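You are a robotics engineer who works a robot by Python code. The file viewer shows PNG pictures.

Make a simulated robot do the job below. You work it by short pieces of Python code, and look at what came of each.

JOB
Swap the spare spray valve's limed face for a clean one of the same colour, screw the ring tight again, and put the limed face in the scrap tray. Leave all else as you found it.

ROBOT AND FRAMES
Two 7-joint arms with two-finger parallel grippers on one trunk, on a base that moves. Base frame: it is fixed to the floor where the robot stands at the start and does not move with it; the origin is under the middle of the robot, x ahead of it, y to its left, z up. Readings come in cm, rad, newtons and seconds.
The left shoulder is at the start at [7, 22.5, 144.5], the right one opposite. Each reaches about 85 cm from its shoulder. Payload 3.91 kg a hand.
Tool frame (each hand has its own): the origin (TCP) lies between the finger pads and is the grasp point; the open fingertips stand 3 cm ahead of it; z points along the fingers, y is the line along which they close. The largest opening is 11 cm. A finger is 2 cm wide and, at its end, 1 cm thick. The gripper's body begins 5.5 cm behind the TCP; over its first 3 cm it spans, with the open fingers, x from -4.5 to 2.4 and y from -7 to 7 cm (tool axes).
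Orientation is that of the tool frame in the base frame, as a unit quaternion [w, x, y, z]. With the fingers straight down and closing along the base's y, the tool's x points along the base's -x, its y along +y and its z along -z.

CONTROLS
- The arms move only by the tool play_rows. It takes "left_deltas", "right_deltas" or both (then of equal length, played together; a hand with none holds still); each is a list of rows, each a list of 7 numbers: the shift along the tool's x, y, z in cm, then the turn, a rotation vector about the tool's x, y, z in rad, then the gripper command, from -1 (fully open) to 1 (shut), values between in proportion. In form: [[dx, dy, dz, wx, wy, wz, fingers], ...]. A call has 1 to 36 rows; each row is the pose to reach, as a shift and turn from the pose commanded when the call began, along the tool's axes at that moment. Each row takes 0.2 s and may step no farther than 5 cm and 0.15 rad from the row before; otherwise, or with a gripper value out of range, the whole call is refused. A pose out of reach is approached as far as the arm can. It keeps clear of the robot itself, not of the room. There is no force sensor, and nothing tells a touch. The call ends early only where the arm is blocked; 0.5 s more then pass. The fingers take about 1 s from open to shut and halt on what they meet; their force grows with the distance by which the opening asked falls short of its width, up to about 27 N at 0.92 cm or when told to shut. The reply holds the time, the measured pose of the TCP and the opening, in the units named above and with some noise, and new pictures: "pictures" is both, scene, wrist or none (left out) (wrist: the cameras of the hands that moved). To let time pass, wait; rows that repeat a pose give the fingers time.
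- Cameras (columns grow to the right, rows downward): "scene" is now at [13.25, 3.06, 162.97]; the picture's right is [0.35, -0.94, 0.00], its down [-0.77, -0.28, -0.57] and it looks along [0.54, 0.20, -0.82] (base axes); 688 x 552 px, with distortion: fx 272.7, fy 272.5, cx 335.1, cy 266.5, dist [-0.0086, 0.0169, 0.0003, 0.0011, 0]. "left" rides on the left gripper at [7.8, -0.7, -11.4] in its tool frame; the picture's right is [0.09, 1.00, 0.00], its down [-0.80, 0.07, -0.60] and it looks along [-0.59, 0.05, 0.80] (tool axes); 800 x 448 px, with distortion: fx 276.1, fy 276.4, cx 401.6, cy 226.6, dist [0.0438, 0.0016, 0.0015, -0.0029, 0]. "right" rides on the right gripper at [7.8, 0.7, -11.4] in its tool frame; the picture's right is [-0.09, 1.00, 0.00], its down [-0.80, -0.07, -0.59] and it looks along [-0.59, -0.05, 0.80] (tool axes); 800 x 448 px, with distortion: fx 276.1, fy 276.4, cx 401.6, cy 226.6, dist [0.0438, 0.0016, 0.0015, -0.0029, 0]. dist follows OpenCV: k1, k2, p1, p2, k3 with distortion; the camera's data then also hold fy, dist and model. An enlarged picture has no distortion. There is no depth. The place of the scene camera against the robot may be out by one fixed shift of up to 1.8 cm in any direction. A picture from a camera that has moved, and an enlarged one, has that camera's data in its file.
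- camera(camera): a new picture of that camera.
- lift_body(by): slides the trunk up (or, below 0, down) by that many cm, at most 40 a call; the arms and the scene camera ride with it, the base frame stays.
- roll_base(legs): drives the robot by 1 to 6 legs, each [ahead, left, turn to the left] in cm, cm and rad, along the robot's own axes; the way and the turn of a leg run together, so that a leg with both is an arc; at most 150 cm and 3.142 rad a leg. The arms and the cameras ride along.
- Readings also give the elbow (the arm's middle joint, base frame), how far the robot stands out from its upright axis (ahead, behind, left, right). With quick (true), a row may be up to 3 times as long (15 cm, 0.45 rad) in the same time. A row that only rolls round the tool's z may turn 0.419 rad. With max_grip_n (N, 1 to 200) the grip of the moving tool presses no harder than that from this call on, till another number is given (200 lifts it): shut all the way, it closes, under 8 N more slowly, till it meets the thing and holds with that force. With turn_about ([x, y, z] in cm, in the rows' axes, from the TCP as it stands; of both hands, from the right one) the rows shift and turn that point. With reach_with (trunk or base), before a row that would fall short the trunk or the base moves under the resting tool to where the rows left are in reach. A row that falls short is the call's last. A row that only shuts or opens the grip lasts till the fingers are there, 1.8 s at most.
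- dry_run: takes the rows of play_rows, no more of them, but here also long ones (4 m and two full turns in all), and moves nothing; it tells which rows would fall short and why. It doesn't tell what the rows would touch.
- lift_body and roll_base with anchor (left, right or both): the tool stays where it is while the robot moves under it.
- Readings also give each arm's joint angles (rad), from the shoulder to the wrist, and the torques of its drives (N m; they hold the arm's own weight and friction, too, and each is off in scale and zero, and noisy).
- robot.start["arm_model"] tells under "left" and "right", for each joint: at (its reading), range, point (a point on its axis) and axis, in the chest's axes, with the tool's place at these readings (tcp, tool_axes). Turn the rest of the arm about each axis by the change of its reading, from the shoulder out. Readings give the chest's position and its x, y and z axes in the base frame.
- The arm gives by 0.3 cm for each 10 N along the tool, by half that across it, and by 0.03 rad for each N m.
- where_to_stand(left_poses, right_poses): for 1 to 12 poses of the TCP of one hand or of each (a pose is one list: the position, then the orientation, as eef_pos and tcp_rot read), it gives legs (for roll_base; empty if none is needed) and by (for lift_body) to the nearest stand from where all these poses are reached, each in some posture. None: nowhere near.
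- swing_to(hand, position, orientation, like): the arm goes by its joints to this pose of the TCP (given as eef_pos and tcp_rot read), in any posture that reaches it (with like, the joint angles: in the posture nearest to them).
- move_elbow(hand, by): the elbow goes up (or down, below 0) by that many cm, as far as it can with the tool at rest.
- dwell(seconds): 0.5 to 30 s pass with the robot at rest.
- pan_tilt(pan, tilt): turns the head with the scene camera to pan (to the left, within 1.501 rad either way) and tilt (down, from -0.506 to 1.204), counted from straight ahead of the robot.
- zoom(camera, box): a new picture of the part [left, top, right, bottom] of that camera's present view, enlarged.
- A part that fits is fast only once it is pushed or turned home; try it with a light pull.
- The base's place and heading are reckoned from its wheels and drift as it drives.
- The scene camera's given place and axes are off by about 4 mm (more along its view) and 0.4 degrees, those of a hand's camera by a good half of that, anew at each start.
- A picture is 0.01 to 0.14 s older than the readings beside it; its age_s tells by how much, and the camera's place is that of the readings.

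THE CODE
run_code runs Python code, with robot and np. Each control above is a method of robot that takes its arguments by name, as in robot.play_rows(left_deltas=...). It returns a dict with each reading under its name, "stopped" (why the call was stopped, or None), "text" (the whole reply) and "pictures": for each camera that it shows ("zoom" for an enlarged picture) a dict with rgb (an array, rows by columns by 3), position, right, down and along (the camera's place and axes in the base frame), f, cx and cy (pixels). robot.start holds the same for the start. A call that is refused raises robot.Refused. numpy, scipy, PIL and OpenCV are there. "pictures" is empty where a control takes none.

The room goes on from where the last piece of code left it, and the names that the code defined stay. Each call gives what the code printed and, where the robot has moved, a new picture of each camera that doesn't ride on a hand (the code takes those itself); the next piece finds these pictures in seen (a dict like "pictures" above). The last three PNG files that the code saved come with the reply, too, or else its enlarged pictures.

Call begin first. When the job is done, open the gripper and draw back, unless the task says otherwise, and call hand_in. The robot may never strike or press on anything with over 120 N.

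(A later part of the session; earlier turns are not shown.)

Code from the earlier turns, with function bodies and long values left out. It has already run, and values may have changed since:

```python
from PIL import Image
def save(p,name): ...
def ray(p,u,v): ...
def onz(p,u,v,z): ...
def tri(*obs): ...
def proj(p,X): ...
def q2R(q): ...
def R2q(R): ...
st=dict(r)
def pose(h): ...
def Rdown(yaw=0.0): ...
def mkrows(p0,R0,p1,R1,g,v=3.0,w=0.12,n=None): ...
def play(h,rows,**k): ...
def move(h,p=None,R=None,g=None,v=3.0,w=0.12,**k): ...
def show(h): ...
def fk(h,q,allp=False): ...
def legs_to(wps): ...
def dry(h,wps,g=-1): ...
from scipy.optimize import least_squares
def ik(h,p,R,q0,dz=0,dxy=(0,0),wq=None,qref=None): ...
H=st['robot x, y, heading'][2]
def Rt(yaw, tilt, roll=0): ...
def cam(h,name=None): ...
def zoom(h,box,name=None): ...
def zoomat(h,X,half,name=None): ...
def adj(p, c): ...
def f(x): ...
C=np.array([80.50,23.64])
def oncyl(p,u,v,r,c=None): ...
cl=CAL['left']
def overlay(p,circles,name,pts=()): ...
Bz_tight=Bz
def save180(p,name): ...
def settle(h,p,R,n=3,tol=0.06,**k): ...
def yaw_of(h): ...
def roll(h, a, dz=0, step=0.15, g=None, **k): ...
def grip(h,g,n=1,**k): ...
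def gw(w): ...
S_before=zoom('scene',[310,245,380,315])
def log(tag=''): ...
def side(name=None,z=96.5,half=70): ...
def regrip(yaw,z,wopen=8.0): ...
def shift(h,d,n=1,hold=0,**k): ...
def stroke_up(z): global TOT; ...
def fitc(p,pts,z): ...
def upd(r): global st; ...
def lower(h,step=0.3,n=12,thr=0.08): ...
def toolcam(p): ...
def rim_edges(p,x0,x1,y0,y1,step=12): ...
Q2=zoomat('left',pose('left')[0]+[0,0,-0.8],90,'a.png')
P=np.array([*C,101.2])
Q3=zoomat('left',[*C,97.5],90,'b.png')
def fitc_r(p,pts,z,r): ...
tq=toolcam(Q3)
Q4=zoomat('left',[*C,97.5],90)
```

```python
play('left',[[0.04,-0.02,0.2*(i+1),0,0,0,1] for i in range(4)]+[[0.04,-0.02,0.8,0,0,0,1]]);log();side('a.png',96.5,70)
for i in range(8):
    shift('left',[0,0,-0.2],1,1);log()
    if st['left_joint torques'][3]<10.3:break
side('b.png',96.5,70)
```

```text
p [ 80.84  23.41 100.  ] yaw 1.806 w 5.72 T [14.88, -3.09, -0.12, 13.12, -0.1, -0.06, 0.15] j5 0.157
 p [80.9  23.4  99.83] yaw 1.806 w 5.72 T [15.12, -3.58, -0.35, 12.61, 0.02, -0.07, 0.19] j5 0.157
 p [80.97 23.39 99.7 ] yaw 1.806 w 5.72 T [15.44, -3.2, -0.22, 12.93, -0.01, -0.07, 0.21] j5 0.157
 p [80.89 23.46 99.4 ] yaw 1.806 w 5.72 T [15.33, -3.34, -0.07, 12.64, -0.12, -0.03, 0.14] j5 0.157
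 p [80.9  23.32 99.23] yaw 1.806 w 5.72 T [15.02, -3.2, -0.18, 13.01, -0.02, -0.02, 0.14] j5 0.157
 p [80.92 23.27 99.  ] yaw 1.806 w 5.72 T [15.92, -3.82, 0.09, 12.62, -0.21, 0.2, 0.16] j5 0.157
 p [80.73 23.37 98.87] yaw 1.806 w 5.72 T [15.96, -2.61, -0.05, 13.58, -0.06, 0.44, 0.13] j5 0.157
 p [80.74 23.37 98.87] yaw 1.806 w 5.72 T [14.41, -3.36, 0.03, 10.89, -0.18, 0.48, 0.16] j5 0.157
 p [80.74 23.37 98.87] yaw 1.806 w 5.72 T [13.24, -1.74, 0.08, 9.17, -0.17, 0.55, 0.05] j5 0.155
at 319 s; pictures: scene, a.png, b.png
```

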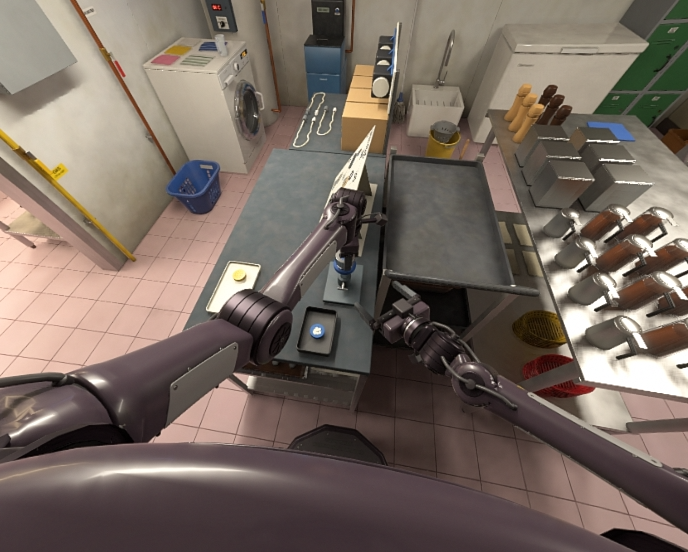

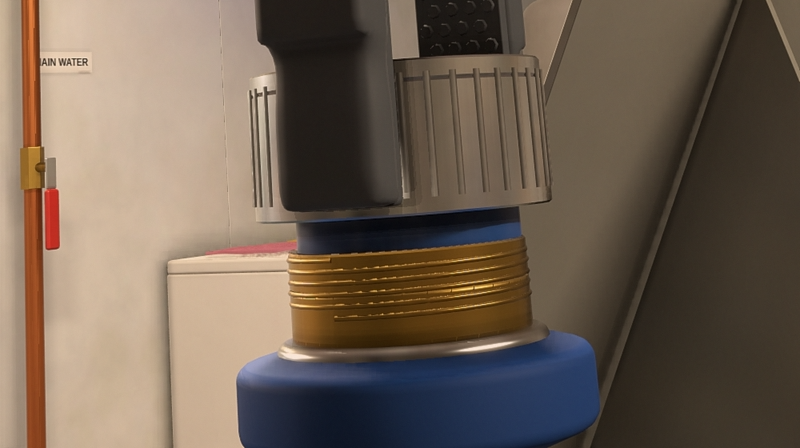

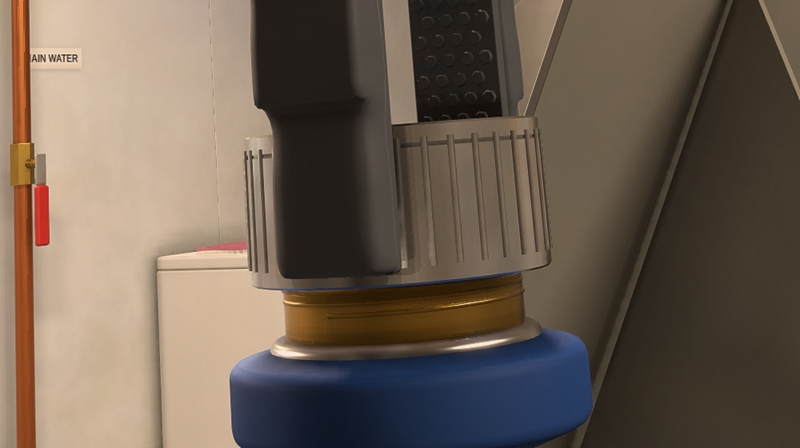

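```python
shift('left',[0,0,0.1],1,0);log()
DOWN=0
for i in range(6):
    roll('left',-0.6,dz=-0.02,step=0.1,turn_about=[-0.14,0,0]);DOWN+=0.6;log()
    if abs(st['left_joint torques'][6]-0.16)>0.45:print('torque');break
side('a.png',96.5,70)
```

```text
p [80.74 23.37 98.87] yaw 1.806 w 5.72 T [13.54, -1.78, -0.11, 11.07, 0.04, 0.42, 0.11] j5 0.155
 p [80.56 23.38 98.82] yaw 1.209 w 5.72 T [14.09, -2.27, 0.34, 10.92, -0.06, 0.73, 0.13] j5 -0.119
 p [80.38 23.43 98.77] yaw 0.606 w 5.72 T [14.96, -1.58, 0.39, 11.31, 0.22, 0.87, 0.1] j5 -0.449
 p [80.33 23.59 98.72] yaw 0.007 w 5.72 T [17.07, -2.34, 1.02, 12.5, 0.64, 1.2, 0.1] j5 -0.689
 p [80.27 23.83 98.77] yaw -0.591 w 5.72 T [17.28, -1.66, 1.17, 12.75, 1.36, 1.2, 0.1] j5 -0.86
 p [80.49 23.92 98.79] yaw -1.192 w 5.72 T [15.62, -3.12, 1.02, 10.27, 0.87, 0.74, 0.16] j5 -0.944
 p [80.57 23.96 98.78] yaw -1.797 w 5.72 T [16.25, -3.62, 1.27, 11.29, 0.81, 0.92, 0.14] j5 -0.941
at 328 s; pictures: scene, a.png
```

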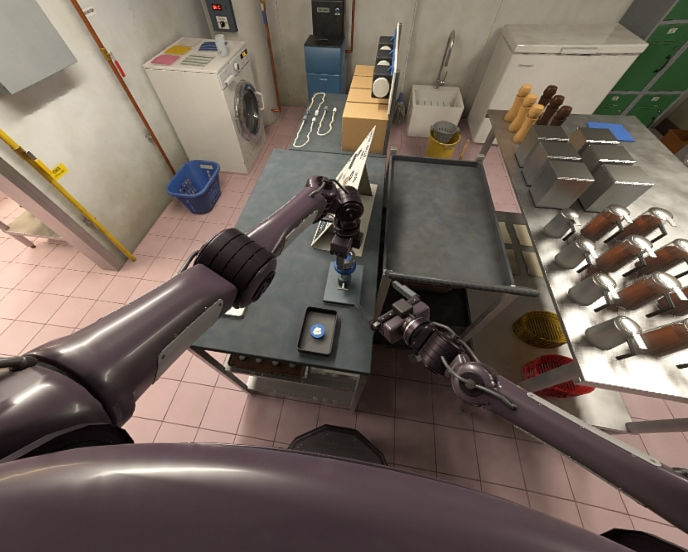

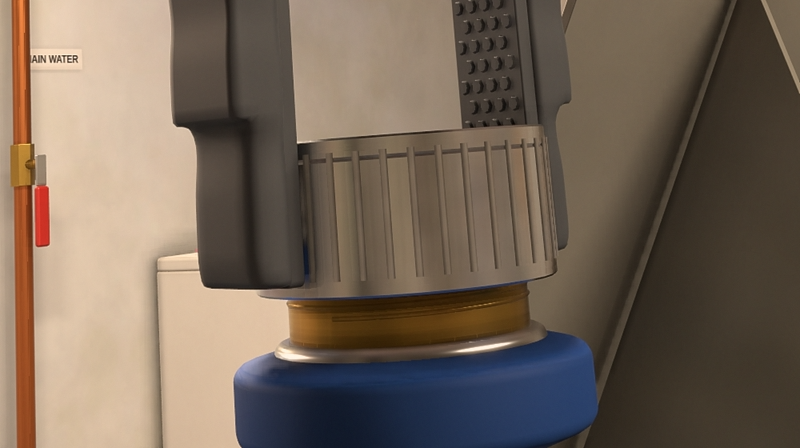

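```python
C=np.array([80.57,23.66])
def stroke_down(z,n=3,a=1.2):
    global DOWN
    print(regrip(1.8,z))
    grip('left',1,2);log()
    for i in range(n):
        roll('left',-a,dz=-a*0.2/6.283,step=0.12);DOWN+=a;log()
        if st['left_joint torques'][6]<-0.15:print('torque up');return False
    return True
for k,nm in enumerate('abc'):
    ok=stroke_down(98.65-0.115*k);side(nm+'.png',96.5,70);print(DOWN)
    if not ok:break
```

```text
[ 0.01 -0.04 -0.11]
 p [80.5  23.71 98.69] yaw 1.799 w 5.76 T [15.18, -4.62, -0.21, 12.55, -0.33, -0.34, 0.17] j5 0.372
 p [80.54 23.7  98.65] yaw 0.601 w 5.76 T [15.28, -1.76, 0.04, 11.79, -0.17, -0.51, 0.09] j5 -0.19
 p [80.71 23.71 98.67] yaw -0.606 w 5.76 T [14.02, -1.23, 0.74, 9.05, -0.4, -0.25, 0.11] j5 -0.749
 p [80.69 23.7  98.63] yaw -1.805 w 5.76 T [17.24, -0.1, 0.79, 9.93, 0.41, -0.37, 0.11] j5 -0.979
7.2
[ 0.05  -0.01   0.035]
 p [80.58 23.62 98.61] yaw 1.804 w 5.79 T [16.15, -3.72, -0.42, 13.76, -0.17, 0.19, 0.16] j5 0.298
 p [80.54 23.62 98.58] yaw 0.607 w 5.75 T [15.84, -3.67, 0.27, 12.87, -0.34, 0.32, 0.14] j5 -0.255
 p [80.53 23.59 98.47] yaw -0.596 w 5.75 T [16.4, -1.95, 1.03, 11.54, 0.04, 0.44, 0.13] j5 -0.768
 p [80.56 23.61 98.43] yaw -1.797 w 5.75 T [16.67, -2.66, 1.24, 10.53, 0.23, 0.19, 0.09] j5 -0.949
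10.799999999999999
[0.1 0.1 0.1]
 p [80.5  23.76 98.53] yaw 1.801 w 5.75 T [13.79, -4.37, -0.81, 11.58, -0.25, -0.19, 0.22] j5 0.38
 p [80.68 23.85 98.43] yaw 0.601 w 5.75 T [13.85, -2.76, -0.06, 10.81, -0.4, -0.82, 0.11] j5 -0.18
 p [80.73 23.73 98.49] yaw -0.598 w 5.75 T [13.49, 0.07, 0.26, 8.13, -0.46, -0.87, 0.12] j5 -0.742
 p [80.69 23.5  98.37] yaw -1.805 w 5.75 T [15.41, 0.62, 0.64, 7.59, 0.13, -0.56, 0.12] j5 -0.969
14.399999999999997
at 374 s; pictures: scene, a.png, b.png, c.png
```

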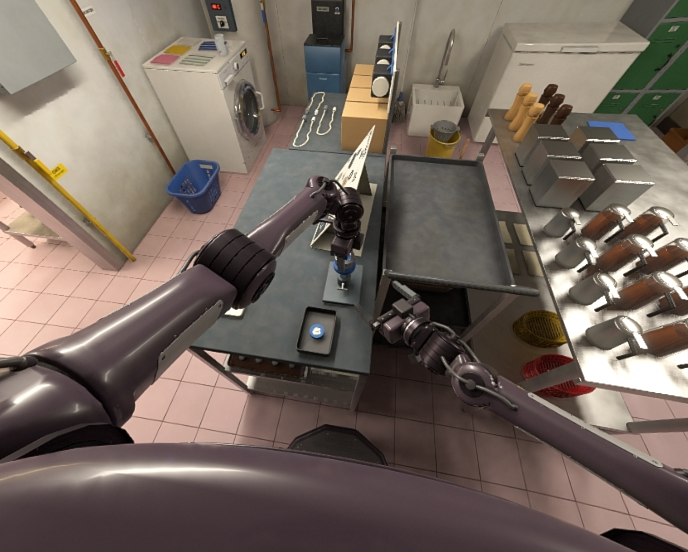

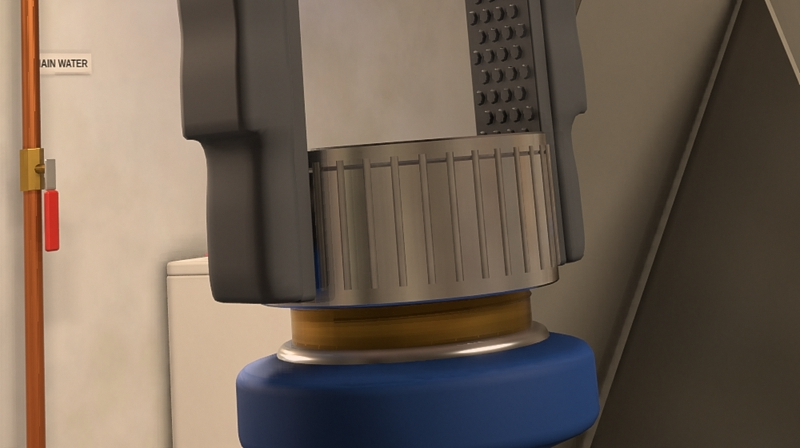

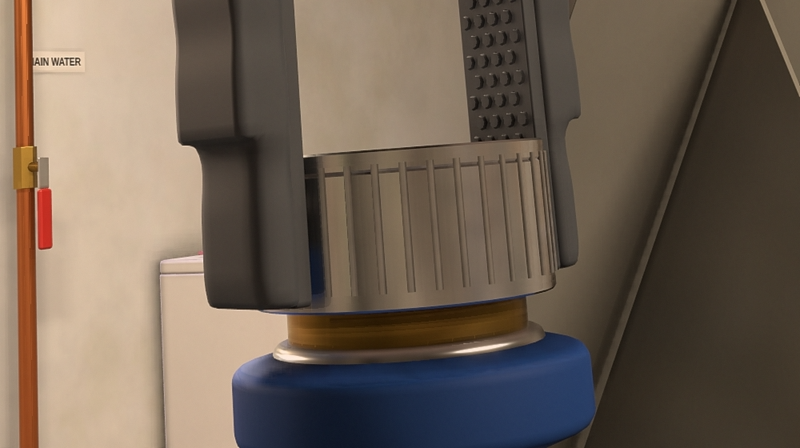

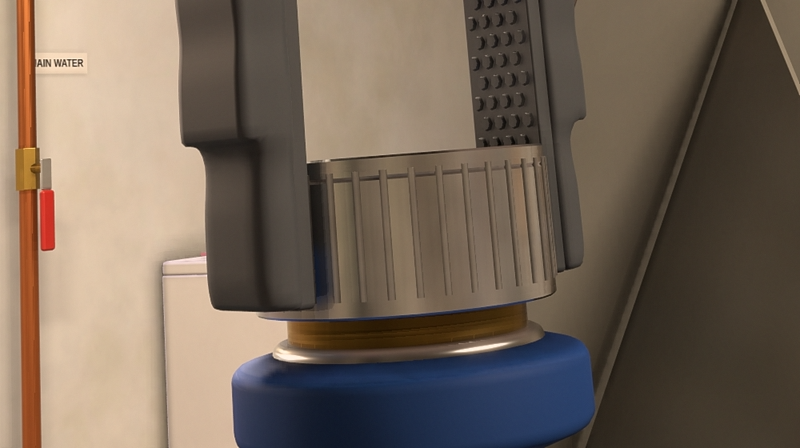

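```python
S_b=zoom('scene',[310,245,380,315])
ok=stroke_down(98.25,n=9,a=0.4);side('a.png',96.5,70);print(DOWN,ok)
```

```text
[0.11 0.04 0.  ]
 p [80.63 23.71 98.25] yaw 1.804 w 5.73 T [15.36, -3.87, -0.22, 12.23, -0.31, 0.17, 0.17] j5 0.339
 p [80.65 23.71 98.23] yaw 1.404 w 5.73 T [14.21, -3.64, -0.47, 12.32, -0.2, -0.09, 0.15] j5 0.157
 p [80.67 23.71 98.22] yaw 1.004 w 5.73 T [14.34, -2.06, -0.16, 12.19, -0.14, -0.25, 0.08] j5 -0.033
 p [80.69 23.7  98.21] yaw 0.607 w 5.73 T [13.02, -1.55, 0.01, 9.35, -0.26, -0.61, 0.12] j5 -0.222
 p [80.7  23.68 98.2 ] yaw 0.202 w 5.73 T [14.36, -0.27, 0.47, 10.14, -0.05, -0.58, 0.12] j5 -0.407
 p [80.63 23.6  98.18] yaw -0.193 w 5.73 T [14.27, -0.61, 0.4, 9.63, -0.13, -0.32, 0.11] j5 -0.604
 p [80.62 23.59 98.17] yaw -0.594 w 5.73 T [14.24, 0.09, 0.38, 10.38, 0.07, -0.32, 0.19] j5 -0.747
 p [80.61 23.57 98.16] yaw -0.998 w 5.73 T [15.56, 0.83, 0.73, 9.11, 0.01, -0.54, 0.12] j5 -0.855
 p [80.59 23.56 98.14] yaw -1.396 w 5.73 T [15.01, 0.53, 0.95, 9.46, -0.2, -0.48, 0.12] j5 -0.92
 p [80.58 23.56 98.13] yaw -1.797 w 5.73 T [15.03, 0.81, 0.56, 7.32, 0.22, -0.69, 0.12] j5 -0.965
17.999999999999993 True
at 393 s; pictures: scene, a.png
```

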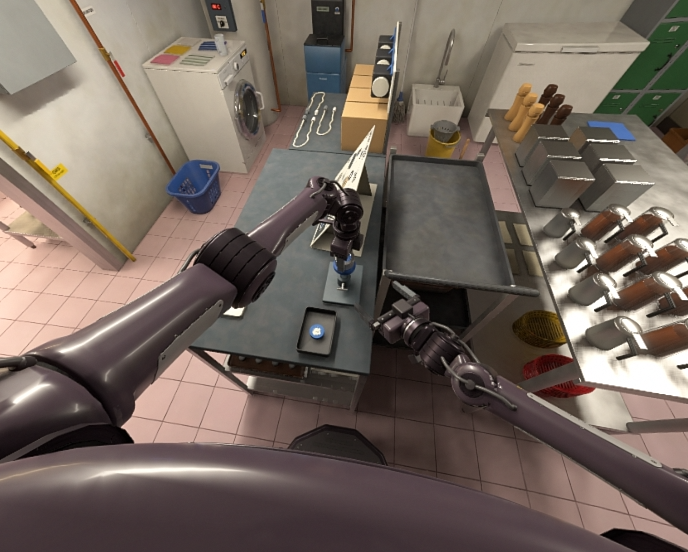

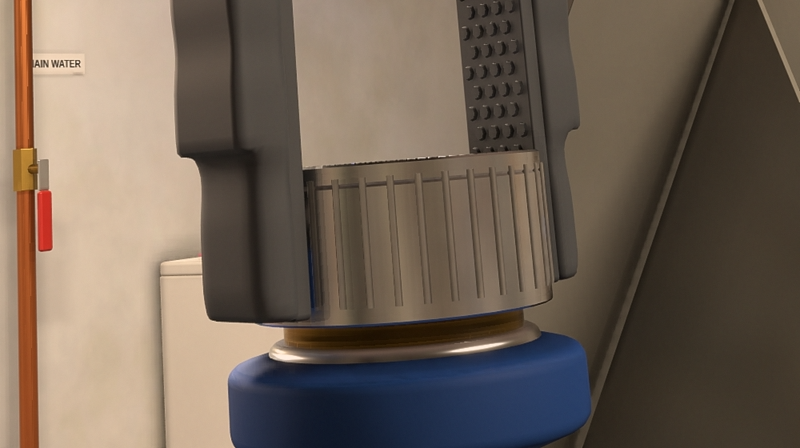

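```python
print(regrip(1.5,98.15));grip('left',1,2);log()
for i in range(26):
    roll('left',-0.1,dz=-0.002,step=0.05);DOWN+=0.1;log(round(DOWN,2))
    if st['left_joint torques'][6]<-0.55:break
side('a.png',96.5,70)
S_a=zoom('scene',[310,245,380,315])
Image.fromarray(np.hstack([S_before['rgb'],S_a['rgb']])).save('b.png')
```

```text
[0.09 0.04 0.  ]
 p [80.67 23.78 98.07] yaw 1.499 w 5.74 T [15.35, -4.57, -0.21, 12.28, -0.3, -0.29, 0.18] j5 0.284
18.1 p [80.68 23.78 98.06] yaw 1.404 w 5.74 T [14.46, -3.21, -0.57, 12.88, -0.28, -0.39, 0.1] j5 0.241
18.2 p [80.7  23.78 98.06] yaw 1.302 w 5.74 T [14.24, -3.85, -0.1, 11.39, -0.44, -0.25, 0.14] j5 0.192
18.3 p [80.71 23.78 98.06] yaw 1.203 w 5.74 T [14.48, -4.05, -0.29, 13.2, -0.46, -0.28, 0.1] j5 0.147
18.4 p [80.72 23.77 98.05] yaw 1.096 w 5.74 T [15.26, -4.1, -0.09, 12.31, -0.57, -0.33, 0.03] j5 0.096
18.5 p [80.66 23.81 98.13] yaw 1.002 w 5.74 T [15.31, -3.94, -0.03, 13.03, -0.63, -0.18, -0.01] j5 0.052
18.6 p [80.67 23.81 98.13] yaw 0.911 w 5.74 T [15.63, -4.08, -0.37, 12.52, -0.7, -0.24, -0.11] j5 0.007
18.7 p [80.68 23.8  98.12] yaw 0.809 w 5.74 T [15.48, -3.07, -0.18, 12.76, -0.61, -0.38, -0.15] j5 -0.042
18.8 p [80.69 23.8  98.12] yaw 0.711 w 5.74 T [15.29, -2.99, 0.02, 12.73, -0.67, -0.38, -0.2] j5 -0.087
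18.9 p [80.71 23.72 98.01] yaw 0.606 w 5.76 T [14.42, -2.51, 0.17, 11.4, -0.6, -0.22, -0.17] j5 -0.136
19.0 p [80.73 23.74 98.  ] yaw 0.521 w 5.7 T [14.32, -2.14, -0.01, 10.87, -0.93, -0.36, -0.52] j5 -0.23
19.1 p [80.71 23.71 98.  ] yaw 0.415 w 5.75 T [14.5, -1.59, -0.01, 10.7, -0.74, -0.33, -0.35] j5 -0.279
19.2 p [80.71 23.7  97.99] yaw 0.307 w 5.72 T [13.85, -1.29, -0.09, 11.58, -0.48, -0.33, -0.21] j5 -0.33
19.3 p [80.63 23.64 97.96] yaw 0.212 w 5.76 T [14.66, -2.13, 0.61, 10.89, -0.7, -0.35, -0.37] j5 -0.372
19.4 p [80.66 23.66 97.96] yaw 0.11 w 5.78 T [15.16, -1.26, 0.5, 11.84, -0.5, -0.32, -0.22] j5 -0.419
19.5 p [80.66 23.66 97.97] yaw 0.009 w 5.77 T [15.01, -1.61, 0.34, 11.07, -0.7, -0.79, -0.33] j5 -0.466
19.6 p [80.44 23.65 98.09] yaw -0.093 w 5.69 T [17.4, -2.92, 0.81, 14.69, -0.35, -0.07, -0.13] j5 -0.511
19.7 p [80.75 23.76 98.03] yaw -0.183 w 5.71 T [16.49, -4.0, 0.59, 14.05, -1.02, 0.07, -0.3] j5 -0.543
19.8 p [80.7  23.66 98.17] yaw -0.281 w 5.76 T [16.56, -3.12, 0.3, 13.24, -1.12, 0.04, -0.56] j5 -0.583
at 412 s; pictures: scene, a.png, b.png
```

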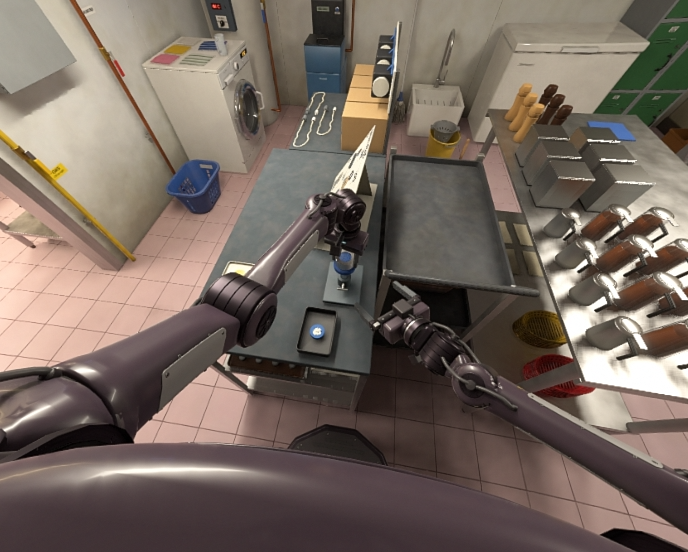

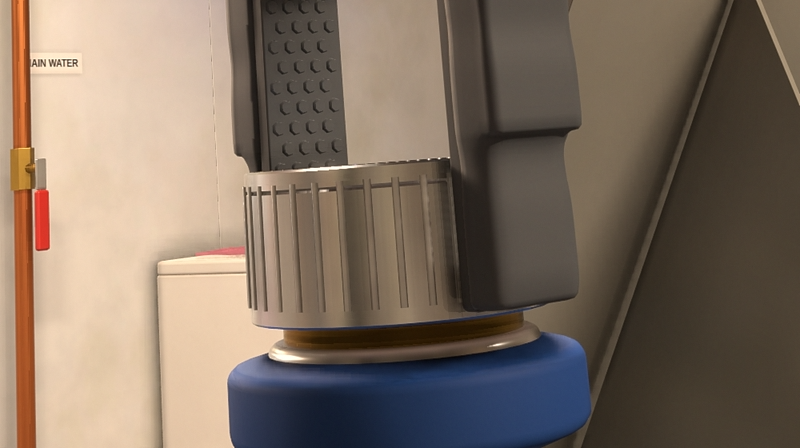

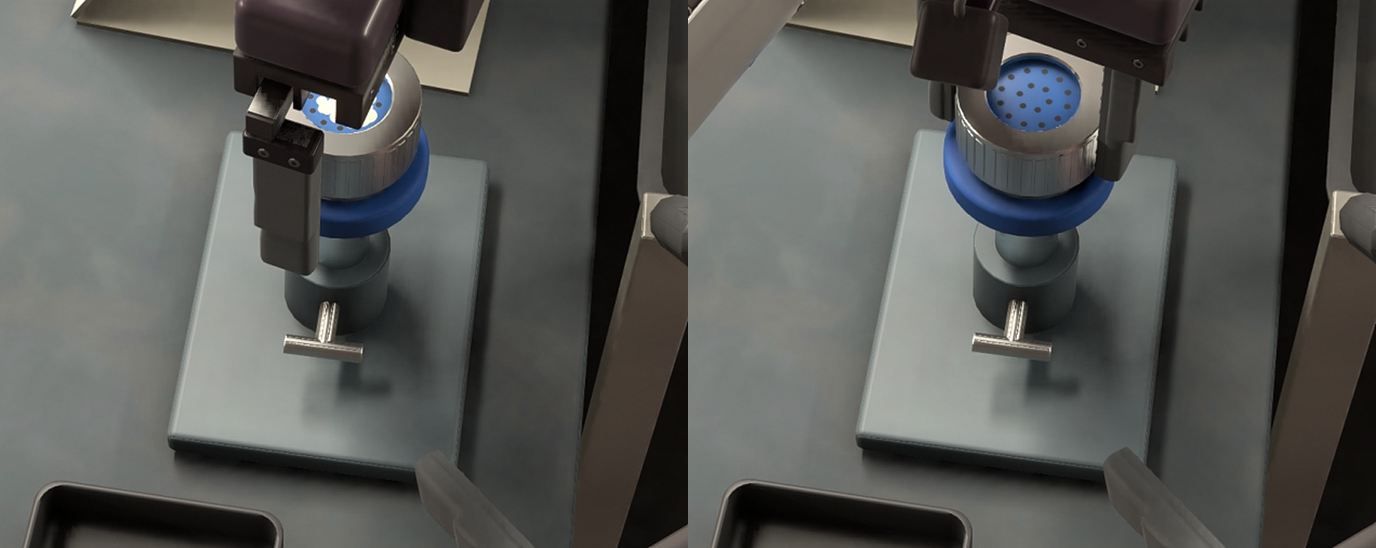

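```python
def ribs():
    p=side(None,96.3,55);return p['rgb'][::-1,::-1]
print(regrip(0.3,98.1));i0=ribs()
grip('left',1,2);log()
for i in range(3):
    roll('left',-0.033,step=0.02);log()
i1=ribs()
for i in range(3):
    roll('left',-0.06,step=0.03);log()
grip('left',gw(8),3);i2=ribs()
Image.fromarray(np.vstack([i[130:400,150:650] for i in(i0,i1,i2)])).save('a.png')
```

```text
[ 0.08  0.16 -0.04]
 p [80.61 23.74 98.05] yaw 0.292 w 5.69 T [14.15, -1.54, 0.13, 11.6, -0.09, -0.36, 0.18] j5 -0.311
 p [80.59 23.73 98.05] yaw 0.286 w 5.72 T [14.41, -1.63, -0.04, 11.84, -0.94, -0.8, -0.45] j5 -0.316
 p [80.63 23.63 98.1 ] yaw 0.255 w 5.71 T [15.02, -1.24, 0.4, 12.73, -0.64, -0.46, -0.43] j5 -0.33
 p [80.55 23.6  98.08] yaw 0.21 w 5.71 T [15.03, -0.55, 0.27, 11.83, -0.48, -0.72, -0.24] j5 -0.353
 p [80.52 23.59 98.1 ] yaw 0.157 w 5.78 T [15.06, -1.83, 0.36, 11.83, -0.55, -0.4, -0.29] j5 -0.375
 p [80.53 23.58 98.05] yaw 0.092 w 5.77 T [15.21, -0.86, 0.49, 12.77, -0.37, -0.01, -0.3] j5 -0.403
 p [80.63 23.7  98.05] yaw 0.032 w 5.77 T [15.86, -2.36, 0.36, 12.81, -0.69, -0.13, -0.37] j5 -0.426
at 424 s; pictures: scene, a.png
```

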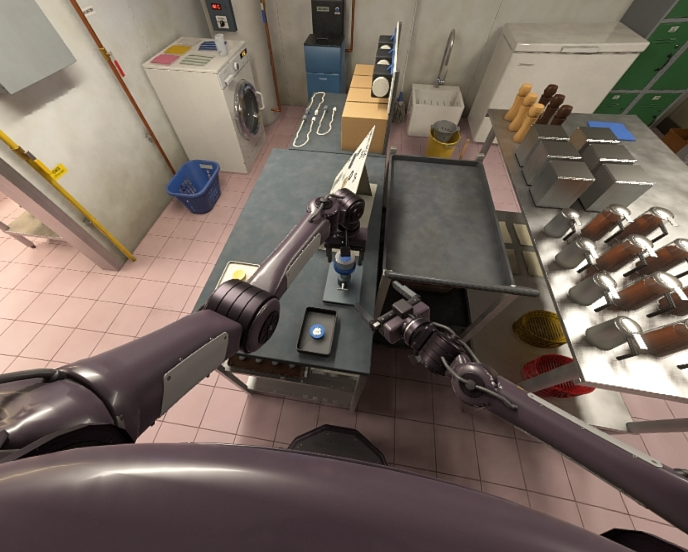

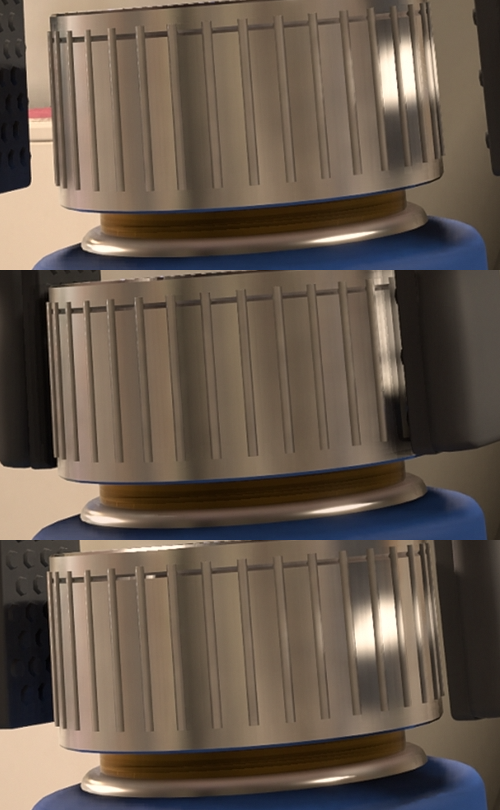

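```python
grip('left',-1,2)
move('left',[*C,102.5],Rdown(H),v=1)
E=side(None,96,70)
Image.fromarray(np.hstack([Bz_tight['rgb'][::-1,::-1][80:420,200:620],E['rgb'][::-1,::-1][80:420,200:620]])).resize((1260,510)).save('a.png')
E2=zoomat('left',[*C,97],90,'b.png')
print(fitc(adj(E2,cl),[(400,224),(300,100),(500,100)],97.5))
```

```text
(array([78.667, 23.363,  1.409]), np.float64(1.2839618257487473e-10))
at 427 s; pictures: scene, a.png, b.png
```

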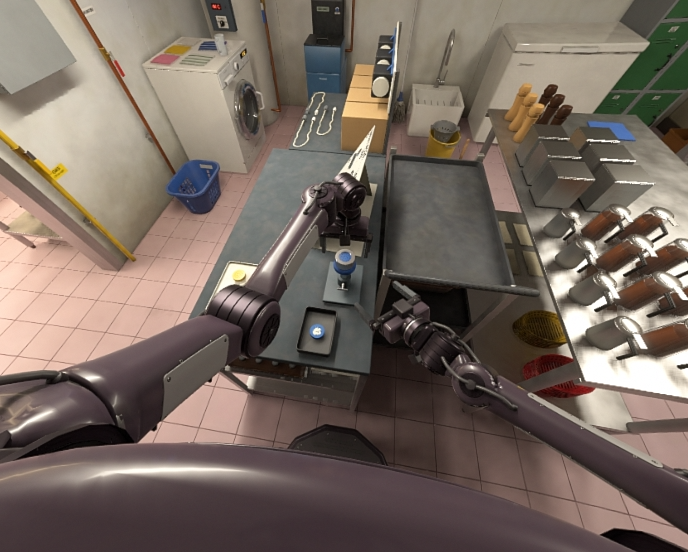

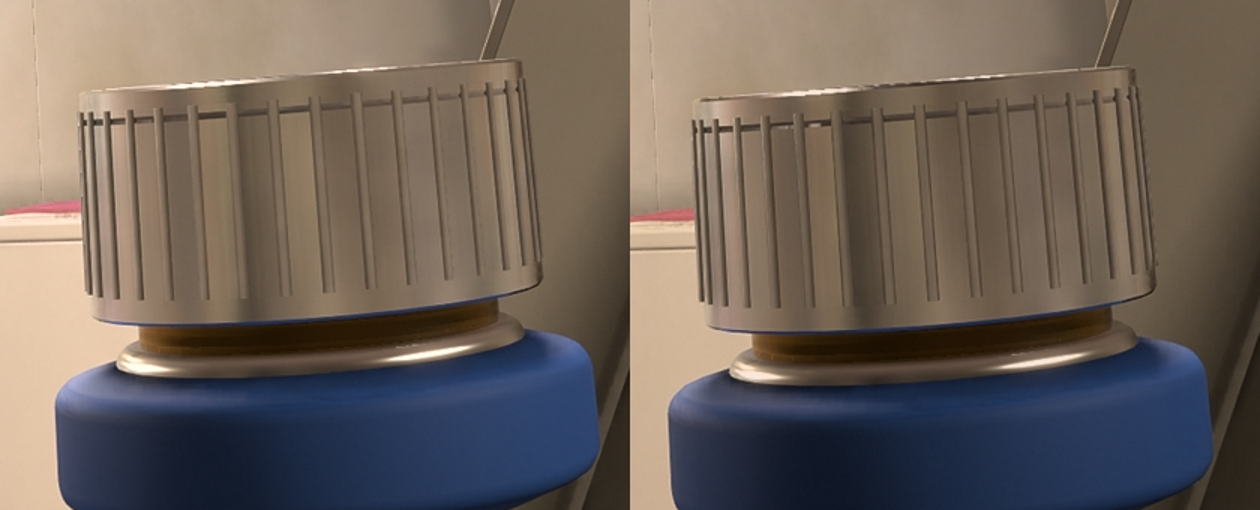

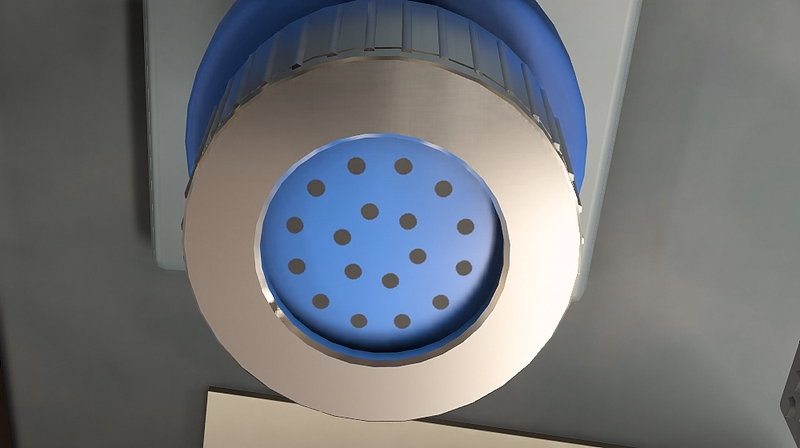

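```python
move('left',[79,34,102.3],Rdown(H),v=2)
move('left',[74,44,101],Rt(H,0.25),v=2)
move('left',[56,52,101],Rt(H,0.45),v=3)
move('right',[58,-3,103],Rt(0.5,0.8),v=3)
r=upd(robot.roll_base(legs=[[-15,0,0]]))
show('left');show('right')
zoom('scene',[205,170,405,330],'a.png')
p=cam('scene');u,v=proj(p,[72,25,88])[0];zoom('scene',[u-50,v-50,u+50,v+50],'b.png')
```

```text
left pos [41.07, 48.59, 101.17] q [0.224, -0.1, 0.969, 0.024] w 10.97 J [-0.042, 0.002, 0.682, 1.841, -1.197, -1.239, 0.552] T [6.26, 4.48, -0.08, 11.27, 0.46, 0.11, 0.14]
right pos [42.95, -6.45, 102.78] q [0.38, -0.226, 0.892, 0.096] w 10.99 J [-0.065, 1.185, -1.127, 2.314, 0.525, -0.731, 0.737] T [3.99, 6.29, 3.2, 6.54, 0.82, 0.5, 0.01]
at 438 s; pictures: scene, a.png, b.png
```

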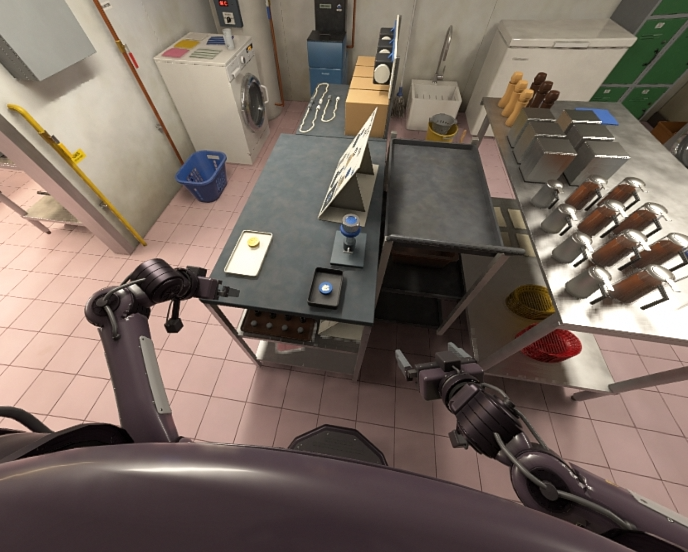

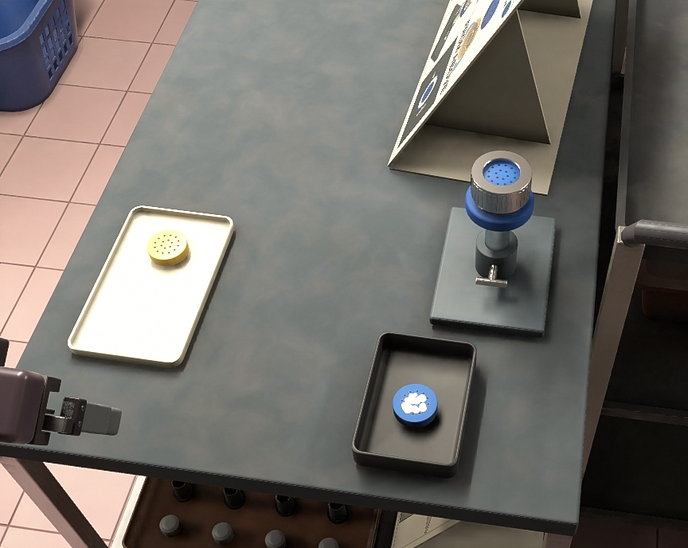

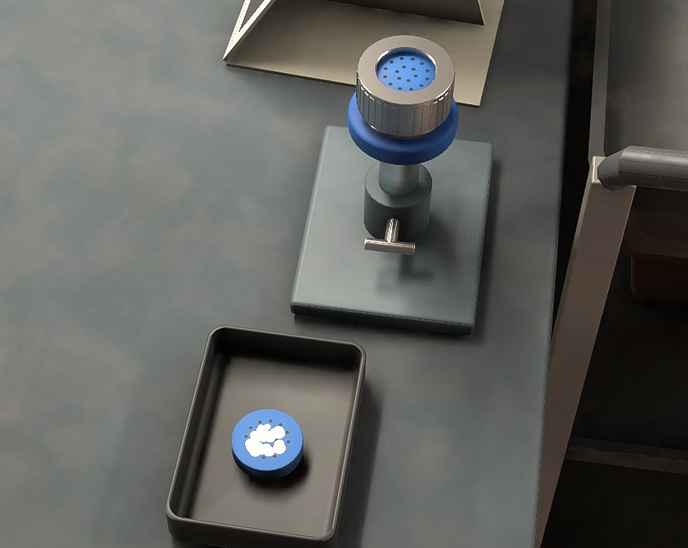

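Request:
hand_in()

```text
Handed in.
```

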